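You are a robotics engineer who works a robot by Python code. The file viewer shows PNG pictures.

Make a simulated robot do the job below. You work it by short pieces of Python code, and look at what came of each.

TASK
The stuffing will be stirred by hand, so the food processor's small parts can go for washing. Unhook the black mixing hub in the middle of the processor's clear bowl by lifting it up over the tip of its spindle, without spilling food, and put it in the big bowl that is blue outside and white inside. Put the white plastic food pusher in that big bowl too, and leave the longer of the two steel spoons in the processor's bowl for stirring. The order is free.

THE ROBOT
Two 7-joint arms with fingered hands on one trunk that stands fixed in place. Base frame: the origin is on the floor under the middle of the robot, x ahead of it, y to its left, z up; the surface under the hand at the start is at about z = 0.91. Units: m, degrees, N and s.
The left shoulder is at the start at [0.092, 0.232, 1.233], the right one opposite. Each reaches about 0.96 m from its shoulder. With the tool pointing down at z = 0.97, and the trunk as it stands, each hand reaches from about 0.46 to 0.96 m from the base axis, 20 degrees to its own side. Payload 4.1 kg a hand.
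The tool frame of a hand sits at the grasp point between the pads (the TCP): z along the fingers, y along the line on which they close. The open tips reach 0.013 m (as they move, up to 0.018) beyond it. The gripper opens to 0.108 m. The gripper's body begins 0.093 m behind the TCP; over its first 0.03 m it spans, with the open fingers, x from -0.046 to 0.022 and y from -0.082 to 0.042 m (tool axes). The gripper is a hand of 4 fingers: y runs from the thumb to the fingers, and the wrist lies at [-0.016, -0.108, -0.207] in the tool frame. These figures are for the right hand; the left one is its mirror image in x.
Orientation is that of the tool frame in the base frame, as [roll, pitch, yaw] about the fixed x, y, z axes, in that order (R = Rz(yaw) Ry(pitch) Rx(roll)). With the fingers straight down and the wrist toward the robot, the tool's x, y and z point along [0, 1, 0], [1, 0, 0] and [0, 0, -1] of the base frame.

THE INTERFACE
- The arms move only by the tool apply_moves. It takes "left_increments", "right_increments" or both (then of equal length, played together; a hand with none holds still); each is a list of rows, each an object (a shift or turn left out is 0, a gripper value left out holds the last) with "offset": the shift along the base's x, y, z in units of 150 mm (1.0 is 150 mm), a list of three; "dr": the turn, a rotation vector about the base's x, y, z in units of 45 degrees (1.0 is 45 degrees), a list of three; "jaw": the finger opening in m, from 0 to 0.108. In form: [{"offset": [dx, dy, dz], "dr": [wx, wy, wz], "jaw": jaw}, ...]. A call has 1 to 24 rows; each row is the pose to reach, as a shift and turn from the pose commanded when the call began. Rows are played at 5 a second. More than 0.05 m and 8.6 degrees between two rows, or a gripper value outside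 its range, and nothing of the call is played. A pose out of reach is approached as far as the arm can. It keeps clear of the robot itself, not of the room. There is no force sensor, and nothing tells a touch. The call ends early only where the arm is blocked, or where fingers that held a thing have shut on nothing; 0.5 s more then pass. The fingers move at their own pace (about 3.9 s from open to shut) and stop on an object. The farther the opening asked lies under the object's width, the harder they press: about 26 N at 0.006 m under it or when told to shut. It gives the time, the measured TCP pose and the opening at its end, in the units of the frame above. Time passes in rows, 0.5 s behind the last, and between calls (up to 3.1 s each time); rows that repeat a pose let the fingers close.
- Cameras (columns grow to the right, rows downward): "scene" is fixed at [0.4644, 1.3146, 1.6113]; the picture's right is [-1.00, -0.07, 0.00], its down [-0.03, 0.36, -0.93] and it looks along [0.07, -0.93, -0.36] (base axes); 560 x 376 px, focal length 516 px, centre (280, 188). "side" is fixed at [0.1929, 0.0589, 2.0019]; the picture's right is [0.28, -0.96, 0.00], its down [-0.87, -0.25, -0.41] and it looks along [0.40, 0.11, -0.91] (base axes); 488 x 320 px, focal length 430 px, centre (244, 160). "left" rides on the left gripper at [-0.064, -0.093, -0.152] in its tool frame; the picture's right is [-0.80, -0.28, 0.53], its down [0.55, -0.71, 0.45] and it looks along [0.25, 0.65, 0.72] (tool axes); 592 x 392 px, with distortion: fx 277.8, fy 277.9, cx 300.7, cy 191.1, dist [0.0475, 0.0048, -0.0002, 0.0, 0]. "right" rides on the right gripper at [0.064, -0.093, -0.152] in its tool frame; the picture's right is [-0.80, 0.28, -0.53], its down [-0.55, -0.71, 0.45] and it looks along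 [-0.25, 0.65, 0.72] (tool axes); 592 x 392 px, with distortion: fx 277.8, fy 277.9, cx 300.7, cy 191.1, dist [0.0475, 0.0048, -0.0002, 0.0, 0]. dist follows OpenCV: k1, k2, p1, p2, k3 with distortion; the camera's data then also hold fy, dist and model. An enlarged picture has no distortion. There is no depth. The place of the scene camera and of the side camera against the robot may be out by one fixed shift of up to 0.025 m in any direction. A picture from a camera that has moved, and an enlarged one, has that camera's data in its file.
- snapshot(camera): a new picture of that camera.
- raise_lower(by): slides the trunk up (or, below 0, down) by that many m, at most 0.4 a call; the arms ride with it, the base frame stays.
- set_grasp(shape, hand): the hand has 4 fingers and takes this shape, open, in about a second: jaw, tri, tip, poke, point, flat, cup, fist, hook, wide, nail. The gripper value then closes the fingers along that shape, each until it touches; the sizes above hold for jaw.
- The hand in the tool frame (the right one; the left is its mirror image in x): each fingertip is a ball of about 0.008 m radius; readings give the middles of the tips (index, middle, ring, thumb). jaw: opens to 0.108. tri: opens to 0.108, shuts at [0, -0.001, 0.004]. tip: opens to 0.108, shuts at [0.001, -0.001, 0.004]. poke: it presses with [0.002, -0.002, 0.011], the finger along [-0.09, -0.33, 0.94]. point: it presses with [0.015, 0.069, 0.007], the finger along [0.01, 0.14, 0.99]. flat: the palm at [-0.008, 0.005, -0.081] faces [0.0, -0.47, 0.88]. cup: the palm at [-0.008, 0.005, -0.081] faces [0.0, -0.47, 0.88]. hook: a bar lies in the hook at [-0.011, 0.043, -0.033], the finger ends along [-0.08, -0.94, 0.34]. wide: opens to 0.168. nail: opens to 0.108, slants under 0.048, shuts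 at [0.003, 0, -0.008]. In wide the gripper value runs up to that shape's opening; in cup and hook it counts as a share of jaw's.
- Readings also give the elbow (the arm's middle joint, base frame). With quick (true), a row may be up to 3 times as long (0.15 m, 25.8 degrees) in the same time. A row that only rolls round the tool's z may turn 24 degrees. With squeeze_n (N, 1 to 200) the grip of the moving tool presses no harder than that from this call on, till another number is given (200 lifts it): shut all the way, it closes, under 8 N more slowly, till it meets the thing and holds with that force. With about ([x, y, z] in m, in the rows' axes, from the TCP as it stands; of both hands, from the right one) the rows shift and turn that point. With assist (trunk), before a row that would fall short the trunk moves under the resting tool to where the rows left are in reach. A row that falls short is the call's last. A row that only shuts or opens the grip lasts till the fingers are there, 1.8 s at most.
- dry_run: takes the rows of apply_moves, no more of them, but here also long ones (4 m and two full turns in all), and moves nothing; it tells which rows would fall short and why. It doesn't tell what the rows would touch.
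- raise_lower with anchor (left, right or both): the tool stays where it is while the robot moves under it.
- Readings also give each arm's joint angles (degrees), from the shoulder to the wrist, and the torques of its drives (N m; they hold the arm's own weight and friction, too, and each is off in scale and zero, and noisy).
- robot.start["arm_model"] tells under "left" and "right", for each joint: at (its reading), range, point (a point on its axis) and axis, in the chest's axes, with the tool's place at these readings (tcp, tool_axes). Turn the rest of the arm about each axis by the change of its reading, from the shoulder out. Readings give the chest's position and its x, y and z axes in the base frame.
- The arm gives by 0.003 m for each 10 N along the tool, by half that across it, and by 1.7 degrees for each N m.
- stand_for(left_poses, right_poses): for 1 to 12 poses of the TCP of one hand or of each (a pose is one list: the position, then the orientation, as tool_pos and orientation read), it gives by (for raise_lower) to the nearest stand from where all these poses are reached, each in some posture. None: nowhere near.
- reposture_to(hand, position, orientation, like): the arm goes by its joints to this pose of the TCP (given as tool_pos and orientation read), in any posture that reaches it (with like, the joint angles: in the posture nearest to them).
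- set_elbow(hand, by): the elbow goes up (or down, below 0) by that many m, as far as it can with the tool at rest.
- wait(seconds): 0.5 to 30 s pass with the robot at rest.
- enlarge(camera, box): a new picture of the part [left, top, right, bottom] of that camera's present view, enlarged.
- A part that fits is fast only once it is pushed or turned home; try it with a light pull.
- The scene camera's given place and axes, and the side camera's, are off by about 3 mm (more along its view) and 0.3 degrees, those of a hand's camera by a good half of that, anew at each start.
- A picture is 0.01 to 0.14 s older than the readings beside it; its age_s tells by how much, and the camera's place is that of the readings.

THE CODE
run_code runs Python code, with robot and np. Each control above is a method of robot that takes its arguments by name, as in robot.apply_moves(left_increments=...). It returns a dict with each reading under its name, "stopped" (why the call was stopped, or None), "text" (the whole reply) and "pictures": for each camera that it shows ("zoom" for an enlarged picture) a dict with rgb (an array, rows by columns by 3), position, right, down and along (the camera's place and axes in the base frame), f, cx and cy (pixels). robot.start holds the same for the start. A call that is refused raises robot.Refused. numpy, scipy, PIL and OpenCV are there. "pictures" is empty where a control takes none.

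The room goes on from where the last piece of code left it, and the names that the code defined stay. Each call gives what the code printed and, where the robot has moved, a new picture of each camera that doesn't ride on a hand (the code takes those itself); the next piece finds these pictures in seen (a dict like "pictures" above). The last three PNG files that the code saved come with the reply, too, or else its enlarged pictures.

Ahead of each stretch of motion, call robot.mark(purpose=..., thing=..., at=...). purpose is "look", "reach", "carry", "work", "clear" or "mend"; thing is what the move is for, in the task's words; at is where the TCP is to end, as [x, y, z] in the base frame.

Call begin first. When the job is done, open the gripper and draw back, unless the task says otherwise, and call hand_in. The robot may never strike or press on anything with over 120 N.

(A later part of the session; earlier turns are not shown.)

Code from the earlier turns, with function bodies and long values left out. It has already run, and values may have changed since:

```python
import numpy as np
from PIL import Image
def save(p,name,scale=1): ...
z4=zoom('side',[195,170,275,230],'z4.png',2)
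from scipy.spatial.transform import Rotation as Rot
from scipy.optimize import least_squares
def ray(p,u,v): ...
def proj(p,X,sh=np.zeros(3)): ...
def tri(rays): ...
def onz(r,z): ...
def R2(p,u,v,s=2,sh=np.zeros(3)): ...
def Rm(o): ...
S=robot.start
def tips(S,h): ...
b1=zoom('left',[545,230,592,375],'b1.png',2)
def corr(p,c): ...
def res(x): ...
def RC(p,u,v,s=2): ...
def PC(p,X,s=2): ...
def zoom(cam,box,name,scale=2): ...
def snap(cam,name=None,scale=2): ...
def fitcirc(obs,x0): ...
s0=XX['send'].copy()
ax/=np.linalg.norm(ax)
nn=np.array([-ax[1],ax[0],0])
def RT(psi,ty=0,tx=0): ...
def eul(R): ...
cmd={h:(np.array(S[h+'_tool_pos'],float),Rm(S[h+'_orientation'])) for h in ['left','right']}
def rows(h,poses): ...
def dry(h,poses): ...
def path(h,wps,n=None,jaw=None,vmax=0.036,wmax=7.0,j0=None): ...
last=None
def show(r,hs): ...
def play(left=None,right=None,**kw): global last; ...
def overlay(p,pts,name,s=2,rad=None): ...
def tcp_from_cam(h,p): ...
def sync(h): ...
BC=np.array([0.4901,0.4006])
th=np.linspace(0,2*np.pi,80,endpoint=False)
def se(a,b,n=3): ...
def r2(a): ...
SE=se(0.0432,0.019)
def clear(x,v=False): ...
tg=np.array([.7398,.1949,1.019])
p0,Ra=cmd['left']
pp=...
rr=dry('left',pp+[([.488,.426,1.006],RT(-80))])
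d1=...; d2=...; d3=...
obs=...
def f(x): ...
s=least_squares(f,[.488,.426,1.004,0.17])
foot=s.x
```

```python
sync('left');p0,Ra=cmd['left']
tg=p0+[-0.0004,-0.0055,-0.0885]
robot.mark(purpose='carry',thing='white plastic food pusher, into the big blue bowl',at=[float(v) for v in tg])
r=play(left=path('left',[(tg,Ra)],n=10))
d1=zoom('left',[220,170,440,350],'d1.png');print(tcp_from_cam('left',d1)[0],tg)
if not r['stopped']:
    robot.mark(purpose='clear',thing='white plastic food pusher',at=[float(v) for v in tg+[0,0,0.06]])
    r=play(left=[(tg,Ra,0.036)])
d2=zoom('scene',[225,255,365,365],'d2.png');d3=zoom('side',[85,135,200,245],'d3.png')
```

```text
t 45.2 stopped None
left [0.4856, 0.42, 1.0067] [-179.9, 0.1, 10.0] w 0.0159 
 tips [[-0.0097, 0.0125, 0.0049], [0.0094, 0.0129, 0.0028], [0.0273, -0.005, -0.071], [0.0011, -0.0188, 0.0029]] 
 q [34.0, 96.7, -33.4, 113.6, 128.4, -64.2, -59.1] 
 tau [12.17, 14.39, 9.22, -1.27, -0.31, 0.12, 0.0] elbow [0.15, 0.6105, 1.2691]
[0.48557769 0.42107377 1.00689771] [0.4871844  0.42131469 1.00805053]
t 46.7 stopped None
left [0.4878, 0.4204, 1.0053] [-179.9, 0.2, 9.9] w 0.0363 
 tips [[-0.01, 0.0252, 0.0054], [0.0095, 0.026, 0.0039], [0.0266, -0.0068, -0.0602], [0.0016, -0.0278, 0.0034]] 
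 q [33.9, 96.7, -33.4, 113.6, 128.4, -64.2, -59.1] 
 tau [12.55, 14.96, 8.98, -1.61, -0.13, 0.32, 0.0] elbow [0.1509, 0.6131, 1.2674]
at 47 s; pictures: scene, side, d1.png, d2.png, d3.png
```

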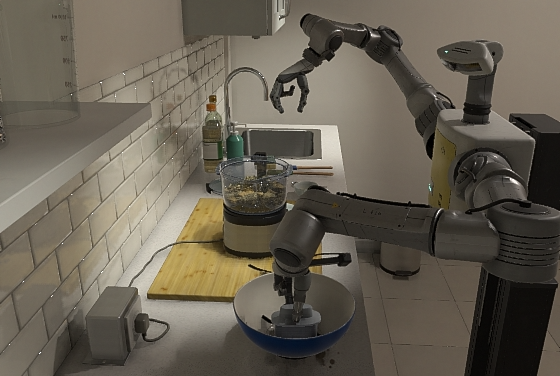

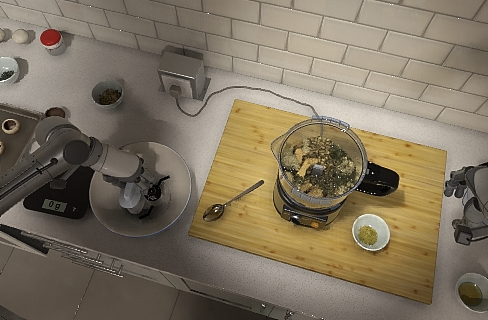

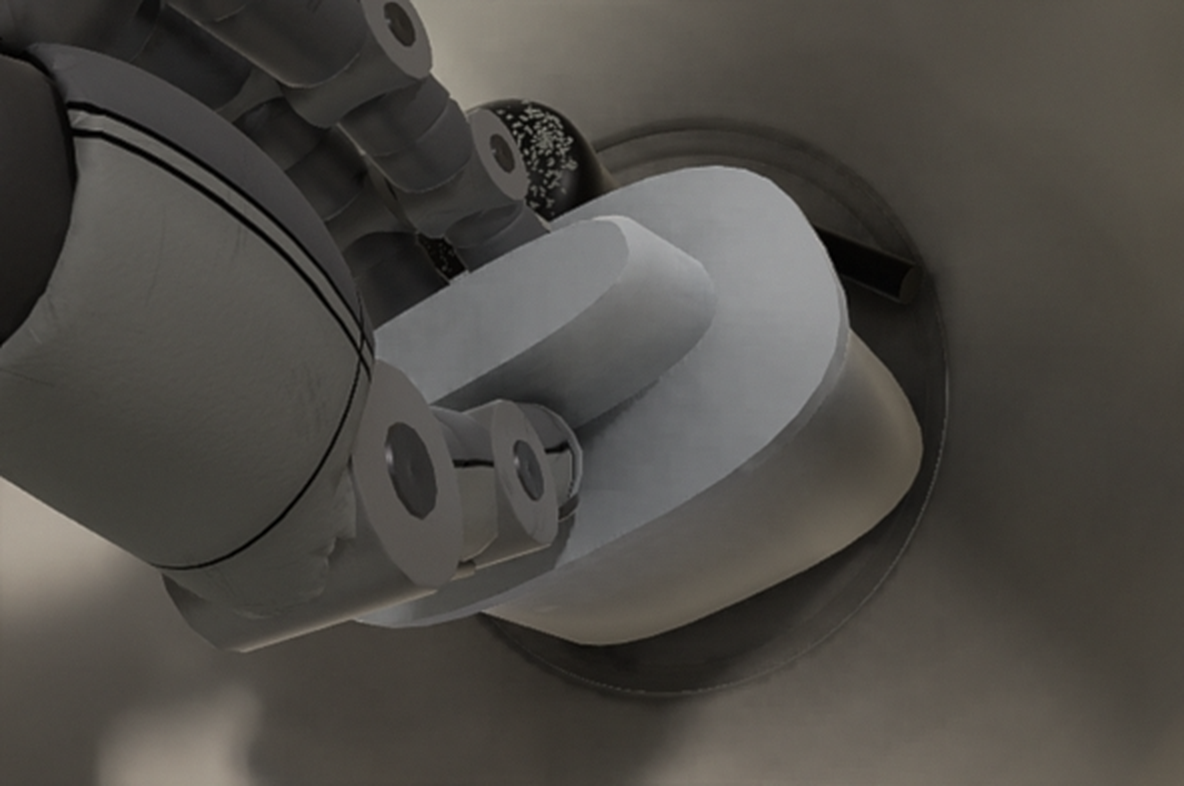

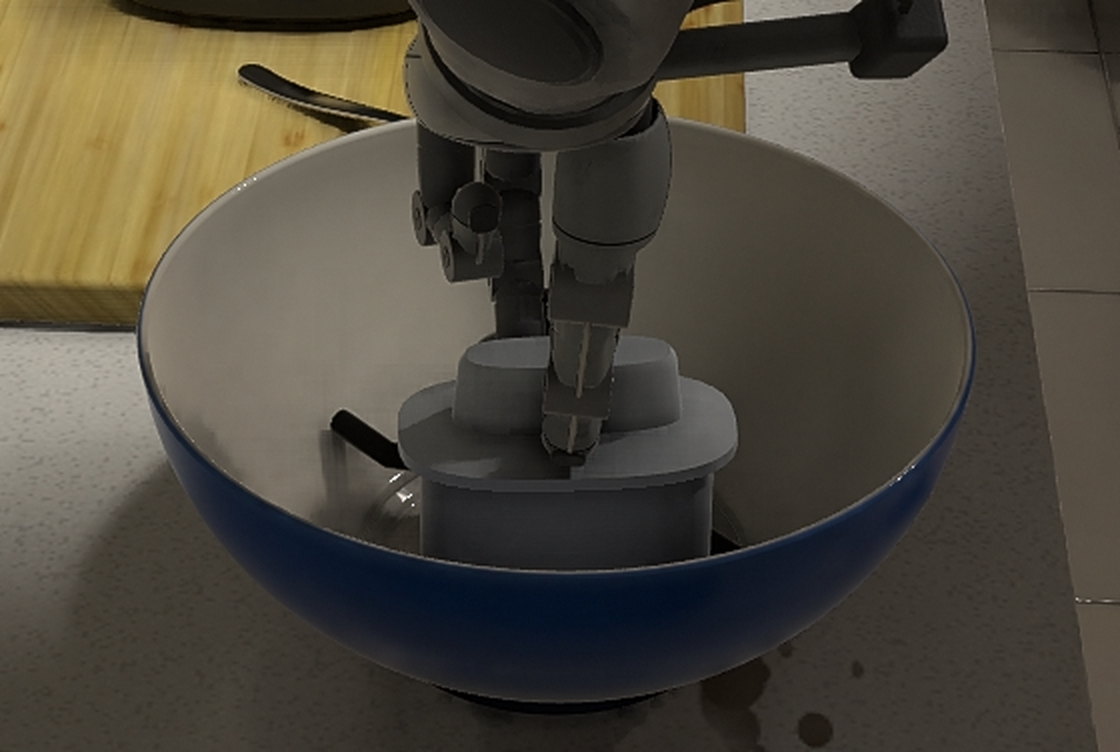

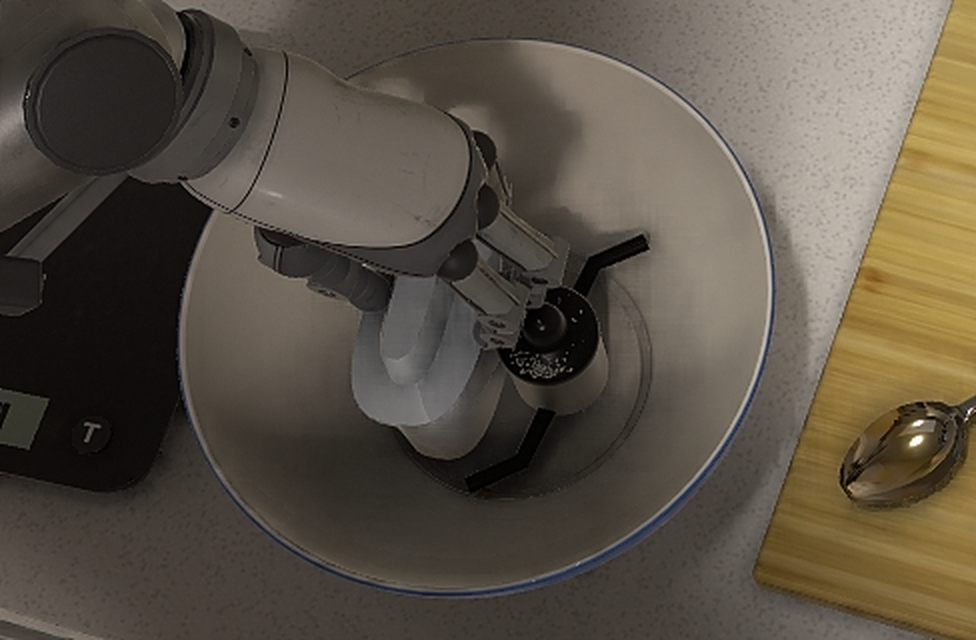

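```python
sync('left');p0,Ra=cmd['left']
g=s0+ax*0.09; g[2]=0.943; Rg=RT(-128.4,-8);print(g)
robot.mark(purpose='reach',thing='longer steel spoon',at=[float(v) for v in g])
pre=g+[-0.002,0.002,0.035]
pp=path('left',[(p0+[0,0,0.045],Ra),([.50,.33,1.085],RT(-100,-2)),([.535,.215,1.06],RT(-124,-6)),(pre,Rg)],n=18,jaw=0.032)
print(max(np.linalg.norm(a[0]-b[0]) for a,b in zip(pp,pp[1:])))
pp=[(q[0],q[1],None if i<5 else 0.030) for i,q in enumerate(pp)]
rr=dry('left',pp+[(g,Rg)])
if 'every row is in reach' in rr['text']:
    r=play(left=pp)
    d1=zoom('left',[220,170,460,370],'d1.png');d2=zoom('scene',[180,150,380,330],'d2.png');d3=zoom('side',[180,120,320,235],'d3.png')
    print(tcp_from_cam('left',d1)[0])
```

```text
[0.55061279 0.17580674 0.943     ]
0.03397109918987836
every row is in reach
left fingertips at the last pose, as now bent (base frame): [[0.528, 0.163, 0.938], [0.542, 0.151, 0.937], [0.582, 0.16, 0.998], [0.569, 0.197, 0.939]]
t 51.5 stopped None
left [0.5493, 0.1784, 0.9769] [-179.9, 7.9, -38.6] w 0.0309 
 tips [[-0.0088, 0.0224, 0.0035], [0.0092, 0.0224, 0.0035], [0.0277, -0.0085, -0.0608], [0.0006, -0.0236, 0.0032]] 
 q [61.4, 50.7, -46.1, 99.7, 117.1, -97.7, -62.9] 
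 tau [22.77, 7.81, 9.42, 0.82, 0.05, -0.02, 0.02] elbow [0.3892, 0.4613, 1.1411]
[0.55008068 0.17825654 0.97766917]
at 51 s; pictures: scene, side, d1.png, d2.png, d3.png
```

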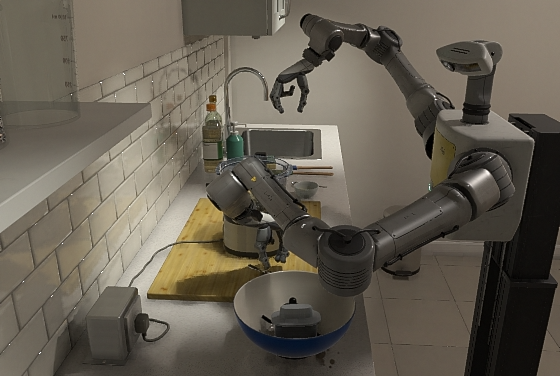

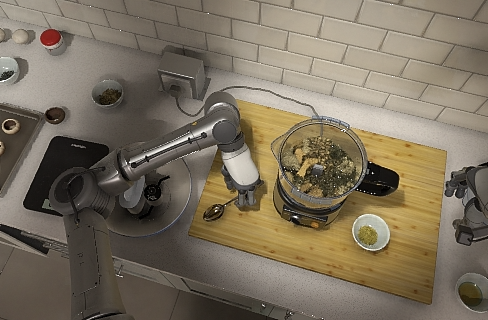

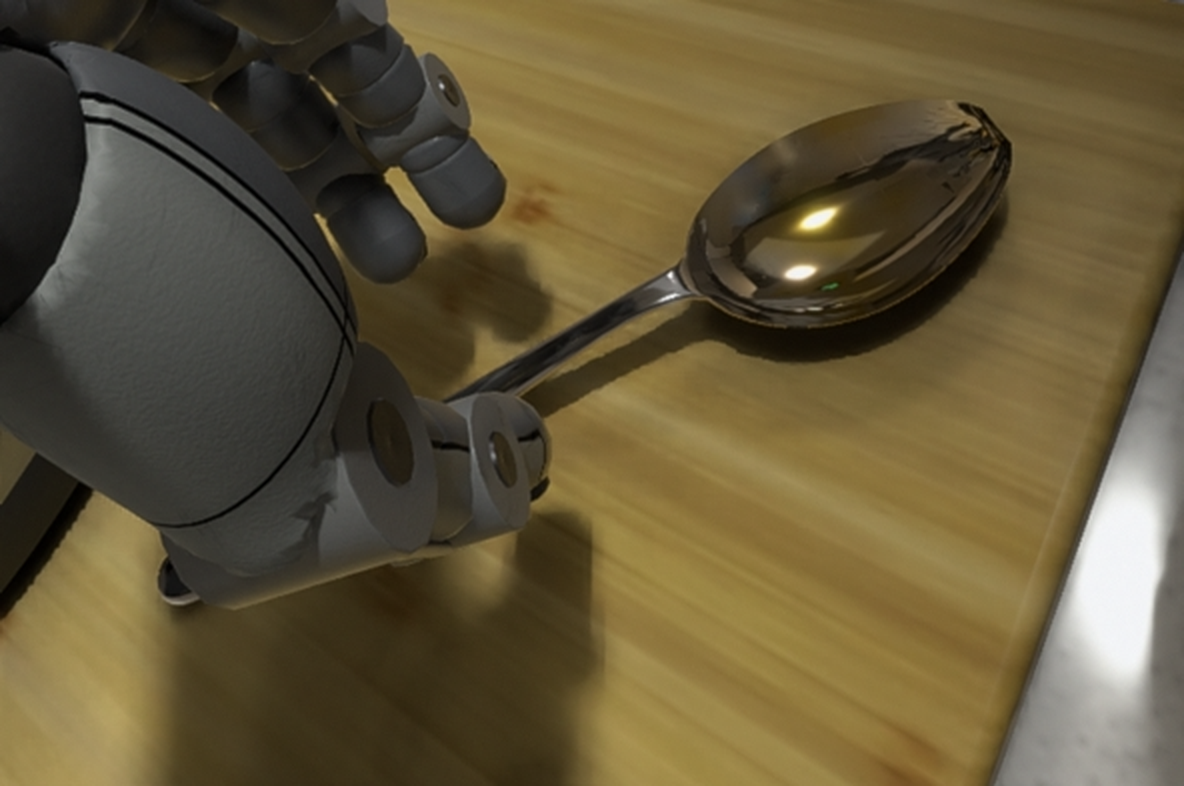

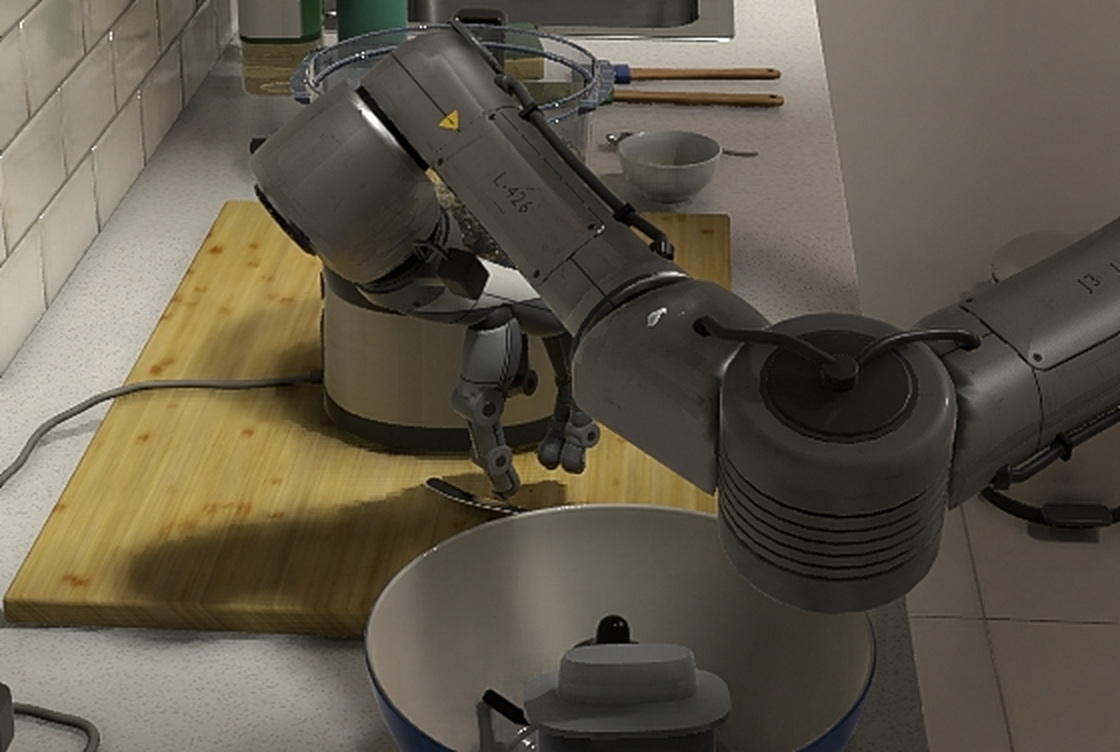

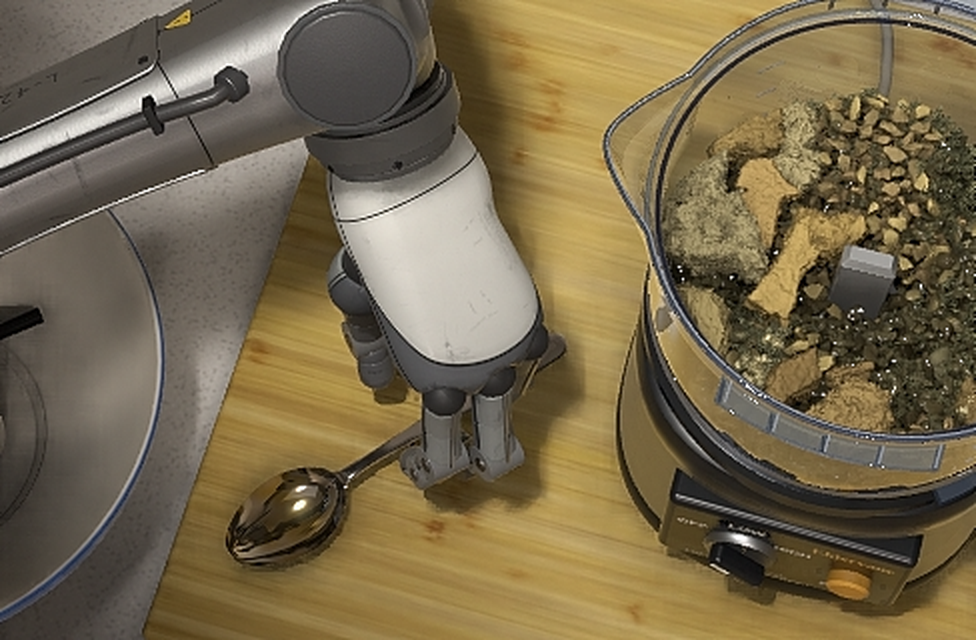

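```python
AM=S['arm_model']
def fk(h,q,r):
    m=AM[h];Tm=np.eye(4);pts=[];axs=[]
    for i in range(7):
        p=np.array(m['point'][i]);a=np.array(m['axis'][i]);a=a/np.linalg.norm(a)
        pts.append(Tm[:3,:3]@p+Tm[:3,3]);axs.append(Tm[:3,:3]@a)
        Rj=Rot.from_rotvec(a*np.radians(q[i]-m['at'][i])).as_matrix();A=np.eye(4);A[:3,:3]=Rj;A[:3,3]=p-Rj@p;Tm=Tm@A
    Cx=np.array(r['chest axes']).T;cp=np.array(r['chest position'])
    return np.array(pts)@Cx.T+cp,np.array(axs)@Cx.T,Cx@(Tm[:3,:3]@m['tcp']+Tm[:3,3])+cp
pts,axs,t=fk('left',last['left_joint angles'],last);print(pts.round(3),axs[3].round(3),t.round(3),last['chest position'])
E=pts[3];a=axs[3]*np.sign(-axs[3][2]);u=np.cross(a,[1,0,0]);u/=np.linalg.norm(u);v=np.cross(a,u)
for Lh in [.05,.06,.07,.08,.09]:
    ring=E+a*Lh+0.057*(np.outer(np.cos(th),u)+np.outer(np.sin(th),v));uv=PC(d2,ring);print(Lh,uv[:,1].max().round(),uv[:,0].min().round(),uv[:,0].max().round(),ring[:,2].min().round(3))
print('neck',tri([RC(d1,684,280),RC(z4,378,378),RC(b1,1008,472)]))
for q in [(684,280),(640,299),(590,329),(540,361),(490,389)]:
    o,d=RC(d1,*q);X=o+d*((s0-o)@nn)/(d@nn);print(X.round(4),((X-s0)@ax).round(4))
print('knot',tri([RC(d1,533,206),RC(z4,545,477)]))
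```

```text
[[0.07  0.163 1.209]
 [0.089 0.234 1.22 ]
 [0.173 0.308 1.195]
 [0.391 0.459 1.144]
 [0.475 0.391 1.165]
 [0.647 0.233 1.184]
 [0.621 0.211 1.14 ]] [-0.009 -0.31  -0.951] [0.545 0.176 0.98 ] [0.0052, -0.001, 1.2083]
0.05 627.0 709.0 959.0 1.078
0.06 642.0 709.0 957.0 1.069
0.07 656.0 708.0 955.0 1.059
0.08 670.0 708.0 953.0 1.05
0.09 684.0 707.0 952.0 1.04
neck (array([0.52219833, 0.19800494, 0.94365264]), [0.0004, 0.0004, 0.0007])
[0.5225 0.1981 0.9449] 0.1259
[0.5293 0.1927 0.9461] 0.1172
[0.538  0.1858 0.9445] 0.1061
[0.5472 0.1785 0.9421] 0.0944
[0.5561 0.1714 0.9411] 0.083
knot (array([0.51479345, 0.15310384, 0.92904344]), [0.0008, 0.0008])
at 51 s; pictures: none, as the robot has not moved
```

```python
sync('left')
g=s0+ax*0.09+nn*0.001; g[2]=0.9440
r=play(left=path('left',[(g,Rg)],n=6,jaw=0.022))
d1=zoom('left',[250,190,420,320],'d1.png');d2=zoom('scene',[240,240,300,285],'d2.png')
X,Rr=tcp_from_cam('left',d1);print(X,g);print(X+np.array(last['left_fingertips'])@Rr.T)
```

```text
t 53.1 stopped None
left [0.5491, 0.1747, 0.9438] [-179.9, 7.9, -38.6] w 0.0228 
 tips [[-0.0093, 0.0187, 0.0044], [0.0101, 0.0192, 0.0043], [0.0278, -0.0081, -0.0591], [0.0015, -0.0192, 0.0038]] 
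 q [59.5, 49.6, -48.4, 98.9, 114.4, -95.4, -65.2] 
 tau [21.17, 8.18, 8.64, 1.5, -0.25, -0.03, 0.0] elbow [0.3891, 0.4589, 1.1275]
[0.548524   0.17636409 0.94556581] [0.54999145 0.1750232  0.944     ]
[[0.52918513 0.16786655 0.94249748]
 [0.543902   0.15546671 0.93999217]
 [0.58138469 0.16064933 1.00037935]
 [0.56126476 0.19074987 0.94155469]]
at 53 s; pictures: scene, side, d1.png, d2.png
```

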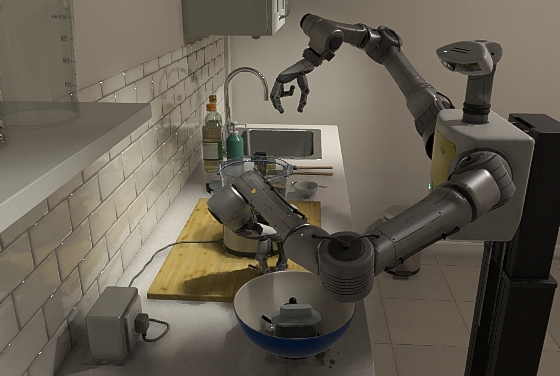

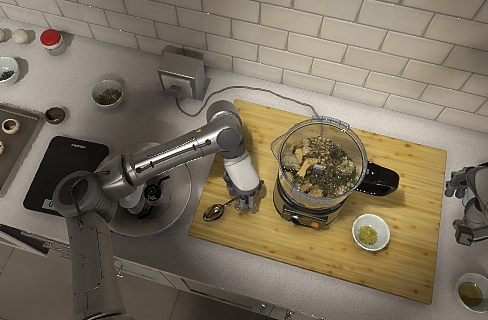

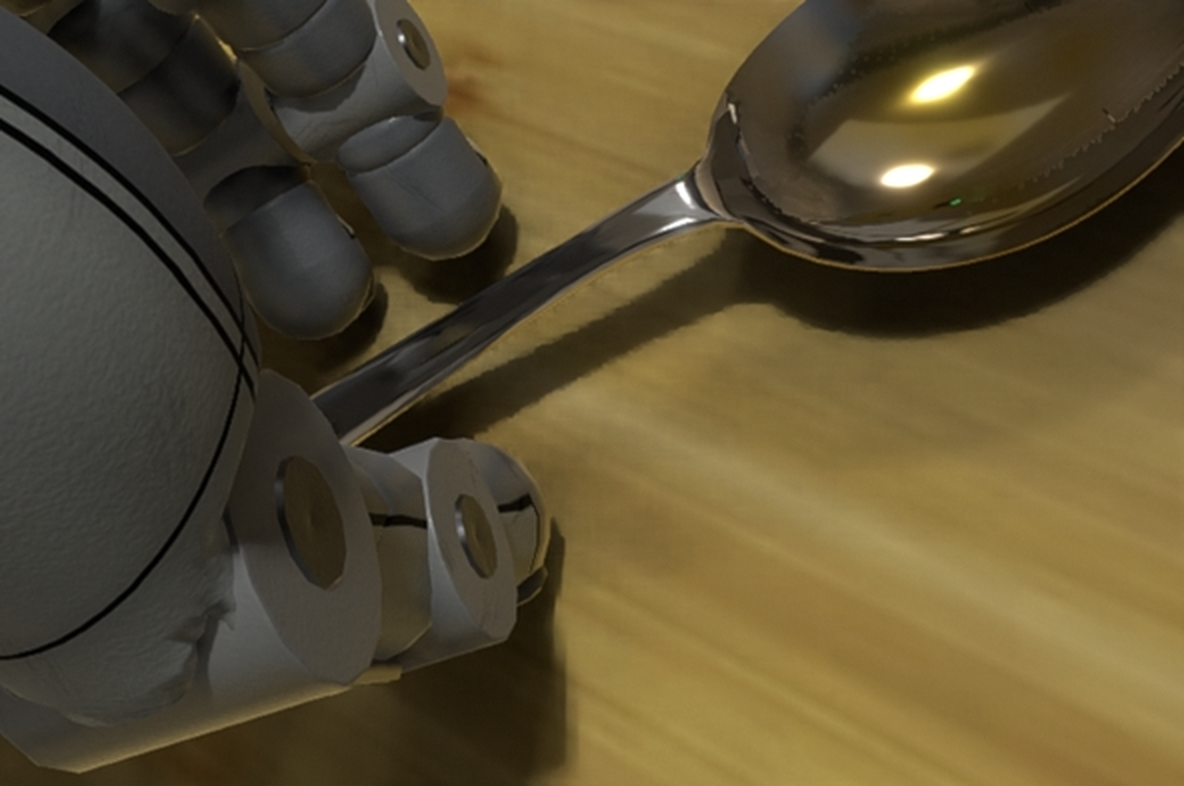

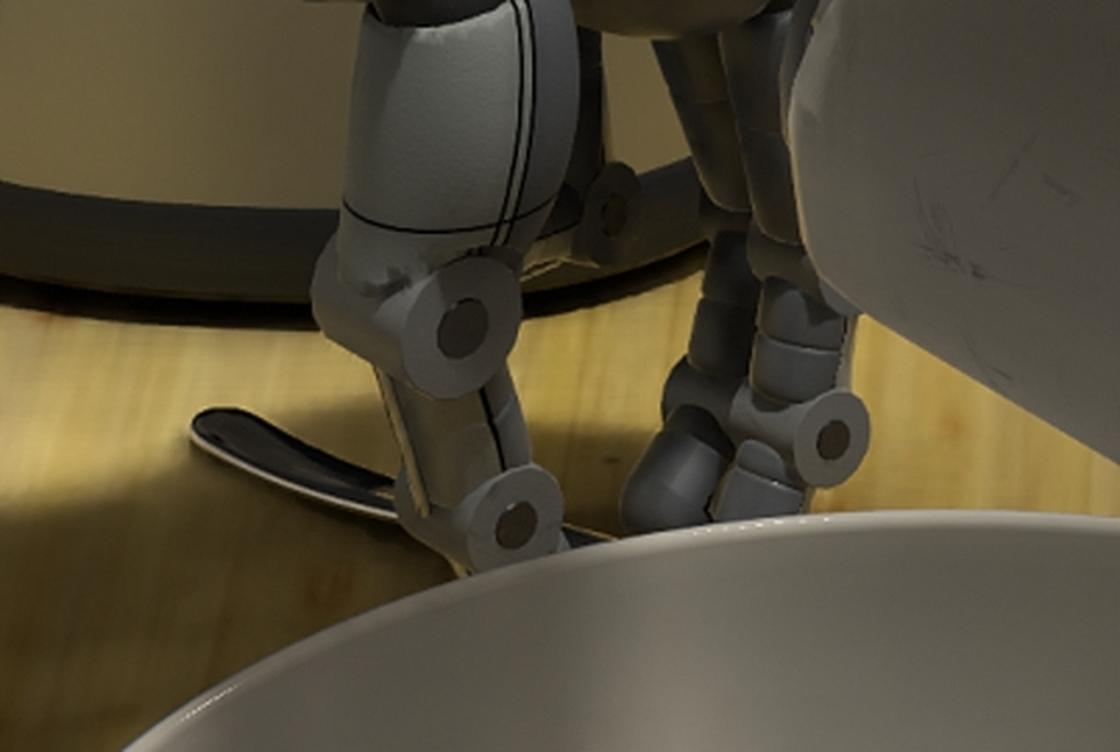

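```python
p0,Ra=cmd['left']
r=play(left=[(p0,Ra,0.0)],squeeze_n=10)
d1=zoom('left',[250,190,420,320],'d1.png');d2=zoom('scene',[240,240,300,285],'d2.png')
X,Rr=tcp_from_cam('left',d1);print(X);print(X+np.array(last['left_fingertips'])@Rr.T)
d3=snap('right','d3.png')
```

```text
t 54.8 stopped None
left [0.5491, 0.1757, 0.9421] [-179.8, 8.2, -38.5] w 0.0005 
 tips [[-0.0095, 0.0045, 0.0038], [0.01, 0.0026, 0.0021], [0.0272, -0.0068, -0.0646], [-0.0024, -0.0048, 0.0021]] 
 q [59.6, 49.6, -48.6, 99.0, 114.3, -95.5, -64.9] 
 tau [23.34, 8.45, 8.9, 1.63, -0.03, 0.08, 0.01] elbow [0.3918, 0.458, 1.1281]
[0.54808756 0.17563206 0.944177  ]
[[0.53751111 0.17831254 0.94175202]
 [0.55398222 0.16762441 0.94067103]
 [0.58045012 0.15832758 1.00427618]
 [0.54899037 0.18105661 0.94245269]]
at 55 s; pictures: scene, side, d1.png, d2.png, d3.png
```

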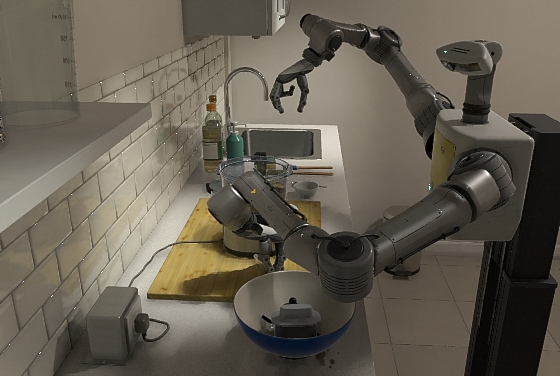

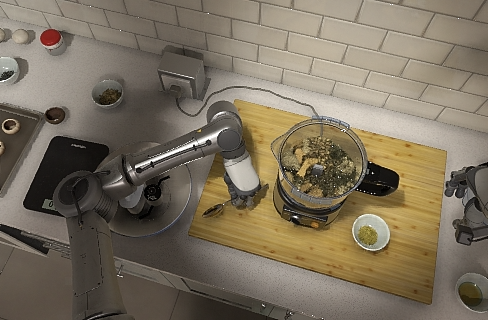

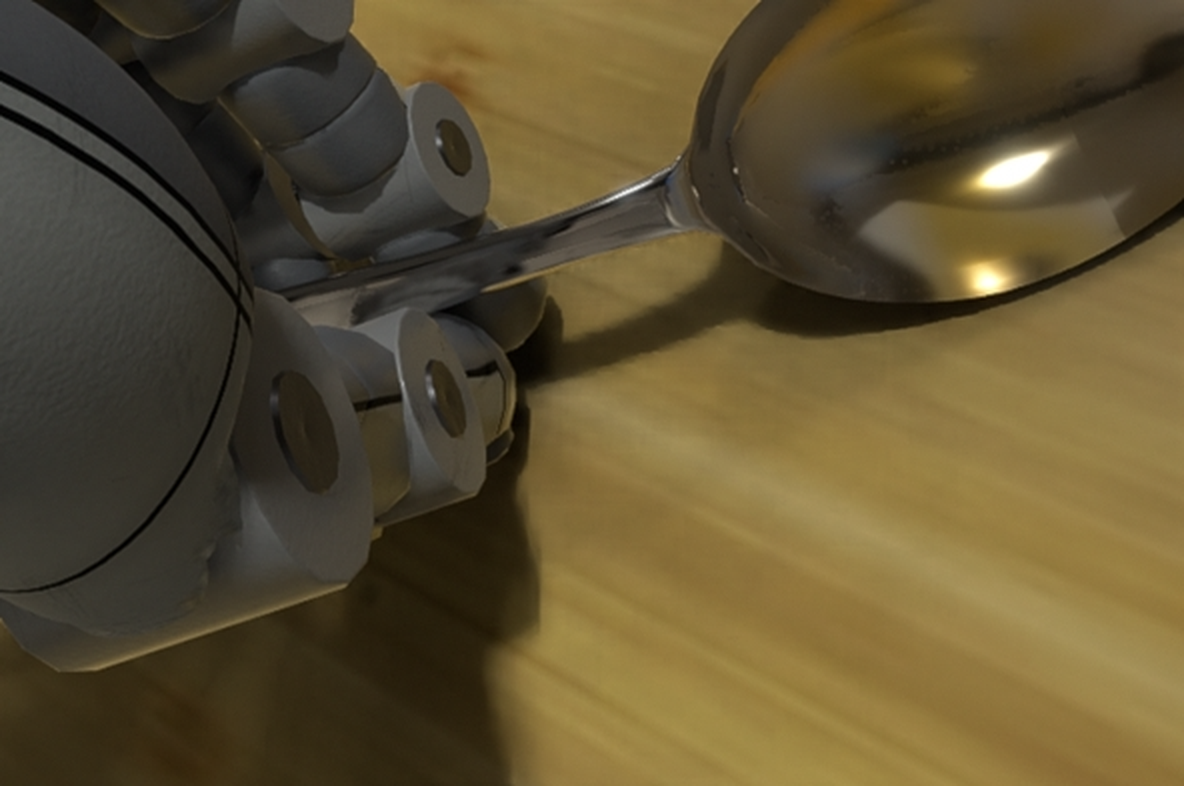

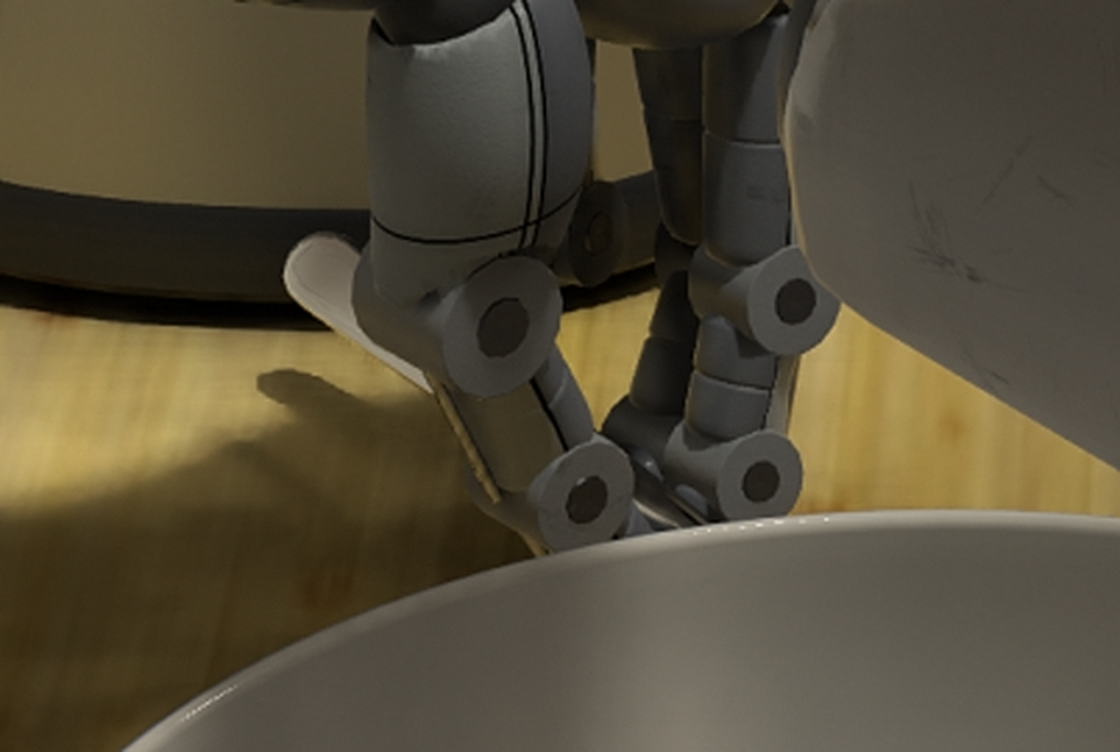

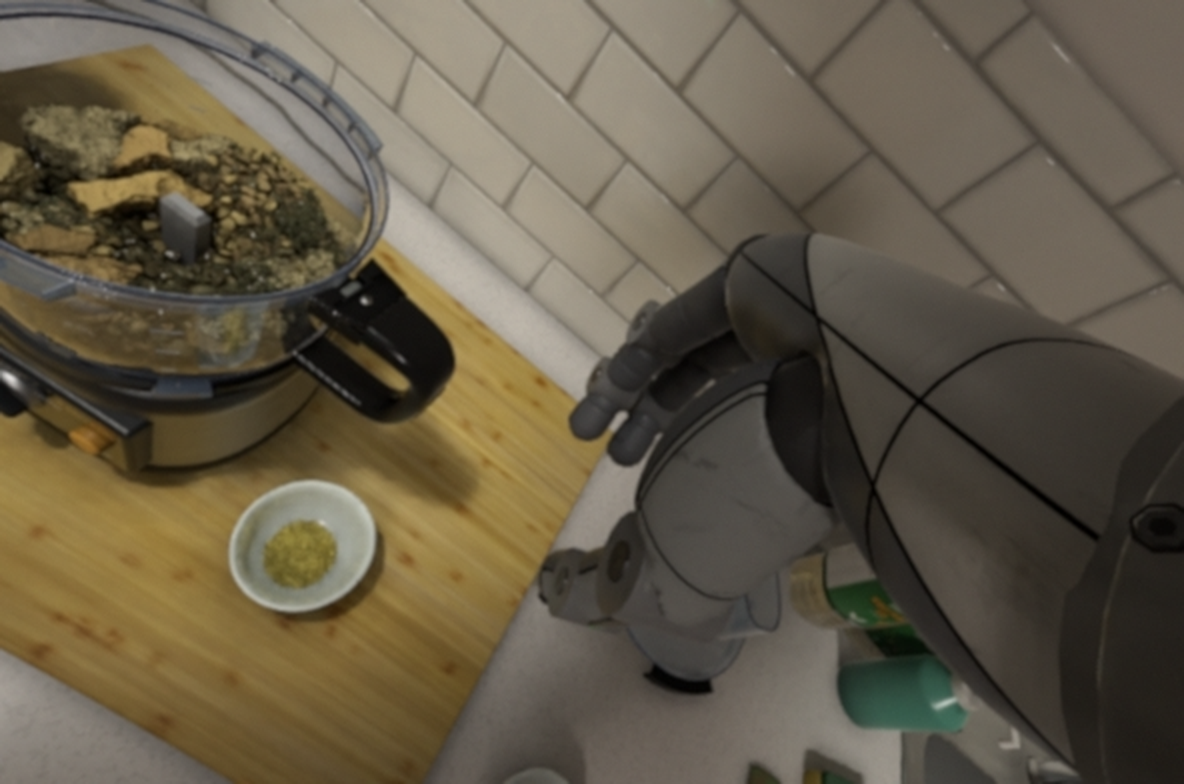

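```python
e1=zoom('left',[275,215,345,265],'e1.png');e2=zoom('scene',[255,255,290,280],'e2.png');e3=zoom('side',[195,170,275,225],'e3.png')
for p,n in((e1,'e1.png'),(e2,'e2.png')):
    a=(np.asarray(p['rgb'])/255.)**0.6*255; Image.fromarray(a.astype(np.uint8)).resize((a.shape[1]*2,a.shape[0]*2),Image.LANCZOS).save(n)
print(last['text'])
```

```text
time_s: 54.8
left_tool_pos: [0.5491, 0.1757, 0.9421]
left_orientation: [-179.8, 8.2, -38.5]
left_width: 0.0005
left_shape: tri
left_fingertips: [[-0.0095, 0.0045, 0.0038], [0.01, 0.0026, 0.0021], [0.0272, -0.0068, -0.0646], [-0.0024, -0.0048, 0.0021]]
left_joint angles: [59.6, 49.6, -48.6, 99.0, 114.3, -95.5, -64.9]
left_joint torques: [23.34, 8.45, 8.9, 1.63, -0.03, 0.08, 0.01]
left_elbow: [0.3918, 0.458, 1.1281]
right_tool_pos: [0.531, -0.239, 1.2688]
right_orientation: [179.9, 0.0, 97.9]
right_width: 0.0399
right_shape: tri
right_fingertips: [[0.0091, 0.0269, 0.0051], [-0.01, 0.0274, 0.0047], [-0.027, -0.0077, -0.0602], [-0.0024, -0.0283, 0.0025]]
right_joint angles: [125.1, 86.6, -94.6, 109.7, -79.5, 71.0, -138.4]
right_joint torques: [17.66, -1.59, 7.49, -3.68, 0.25, -0.49, 0.08]
right_elbow: [0.2227, -0.534, 1.431]
left joints allow a turn about the tool's z of: [120.0, -210.0]
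trunk travel left (down, up): [-0.716, 0.224]
chest position: [0.0051, -0.0006, 1.2093]
chest axes: [[1.0, 0.0001, -0.004], [0.0, 1.0, 0.0003], [0.004, -0.0003, 1.0]]
at 55 s; pictures: e3.png, e1.png, e2.png
```

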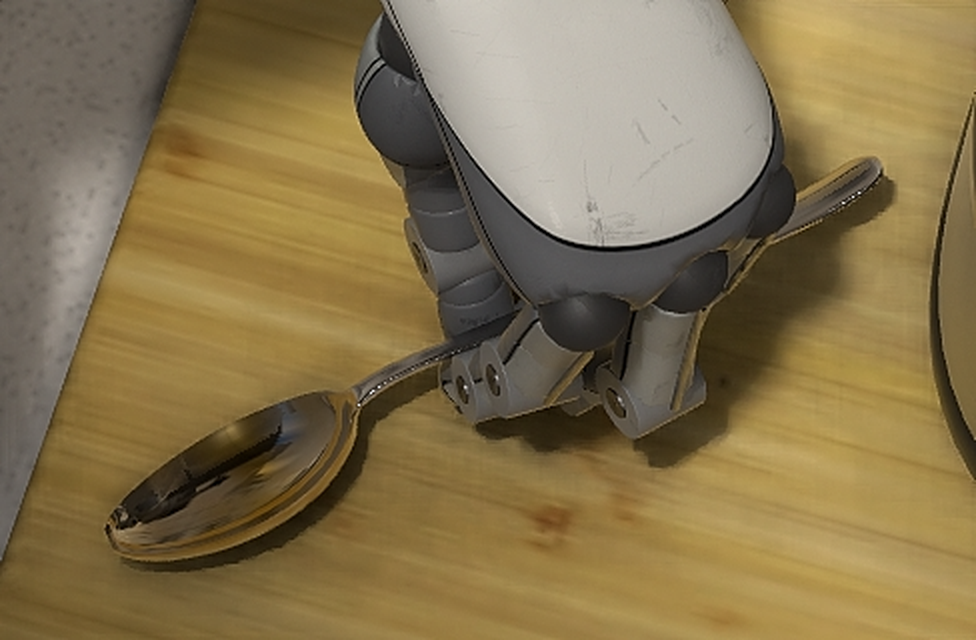

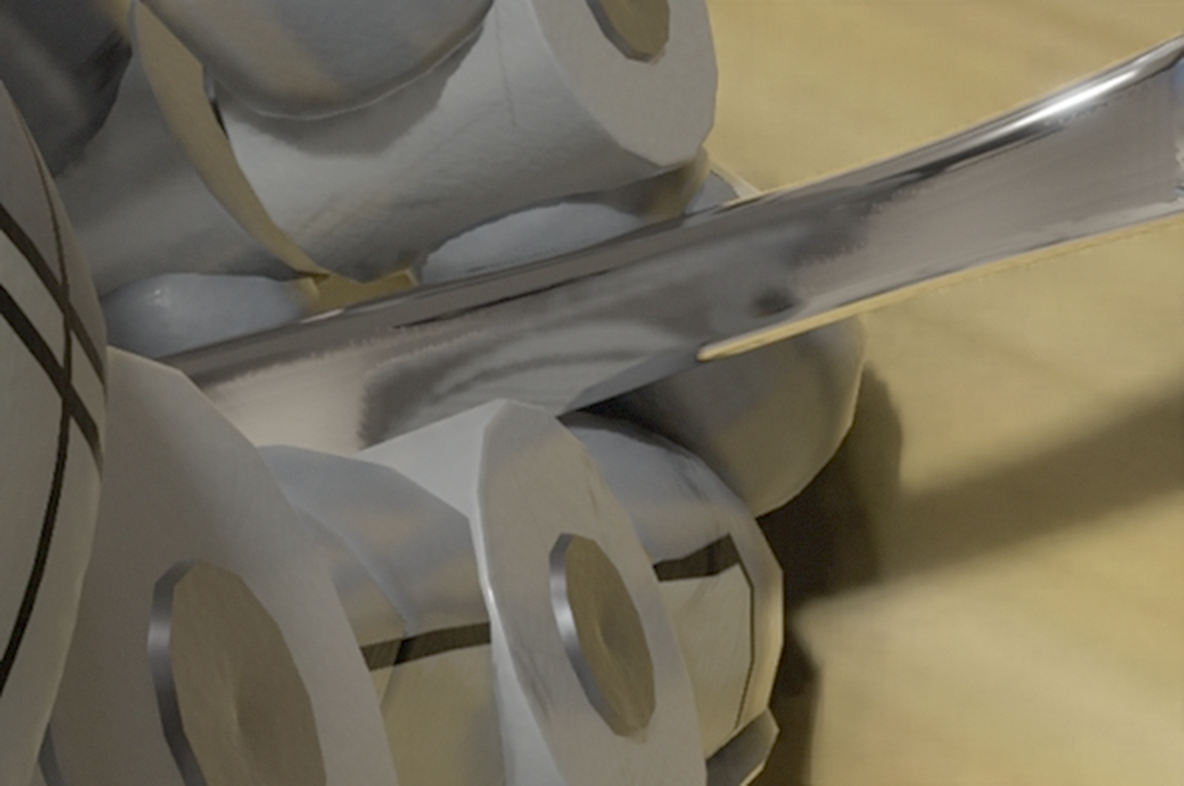

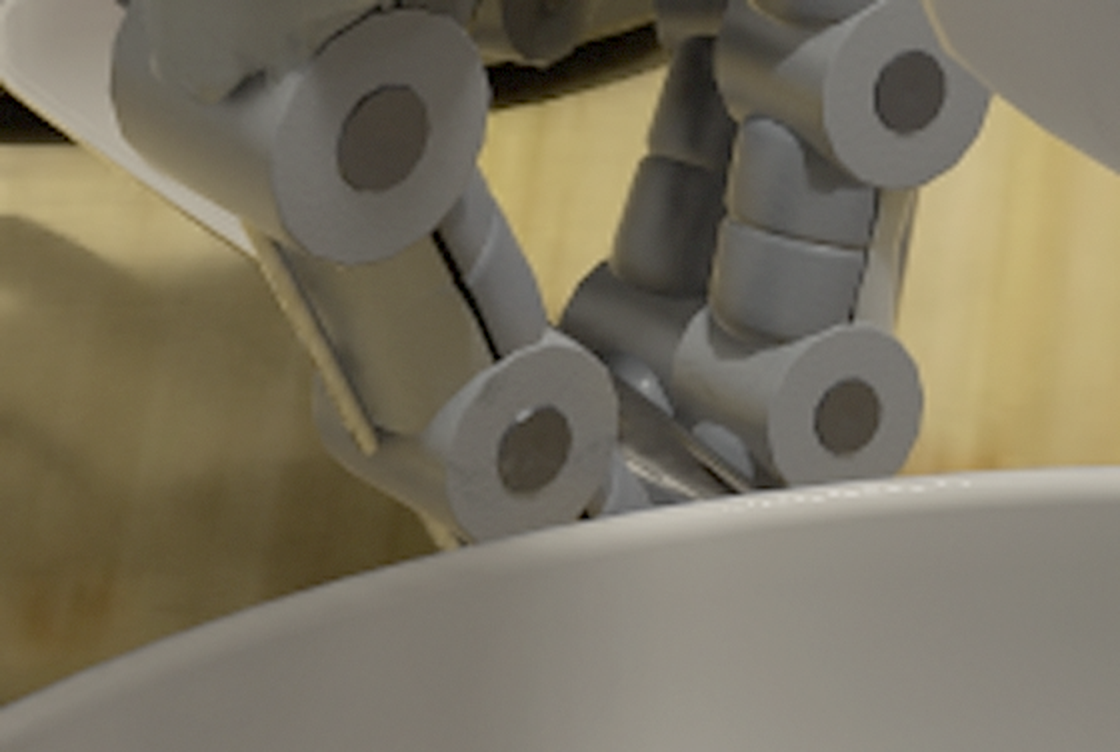

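```python
robot.mark(purpose='carry',thing="longer steel spoon, into the processor's bowl",at=[0.64,-0.03,1.135])
f0=zoom('left',[220,140,460,340],'f0.png')
p0,Ra=cmd['left']
r=play(left=[(p0+[0,0,z],Ra) for z in (0.004,0.011,0.018,0.025)])
f1=zoom('left',[220,140,460,340],'f1.png');d2=zoom('scene',[230,225,310,285],'d2.png')
```

```text
t 56.1 stopped None
left [0.5481, 0.1764, 0.9689] [-179.7, 8.2, -38.5] w 0.0001 
 tips [[-0.009, 0.0038, 0.0055], [0.0084, 0.0016, 0.0018], [0.0262, -0.006, -0.0698], [-0.0023, -0.0064, 0.0016]] 
 q [61.2, 50.4, -47.3, 99.7, 116.3, -96.8, -63.2] 
 tau [22.99, 6.82, 9.26, 1.46, 0.09, 0.02, 0.09] elbow [0.3902, 0.458, 1.1419]
at 56 s; pictures: scene, side, f0.png, f1.png, d2.png
```

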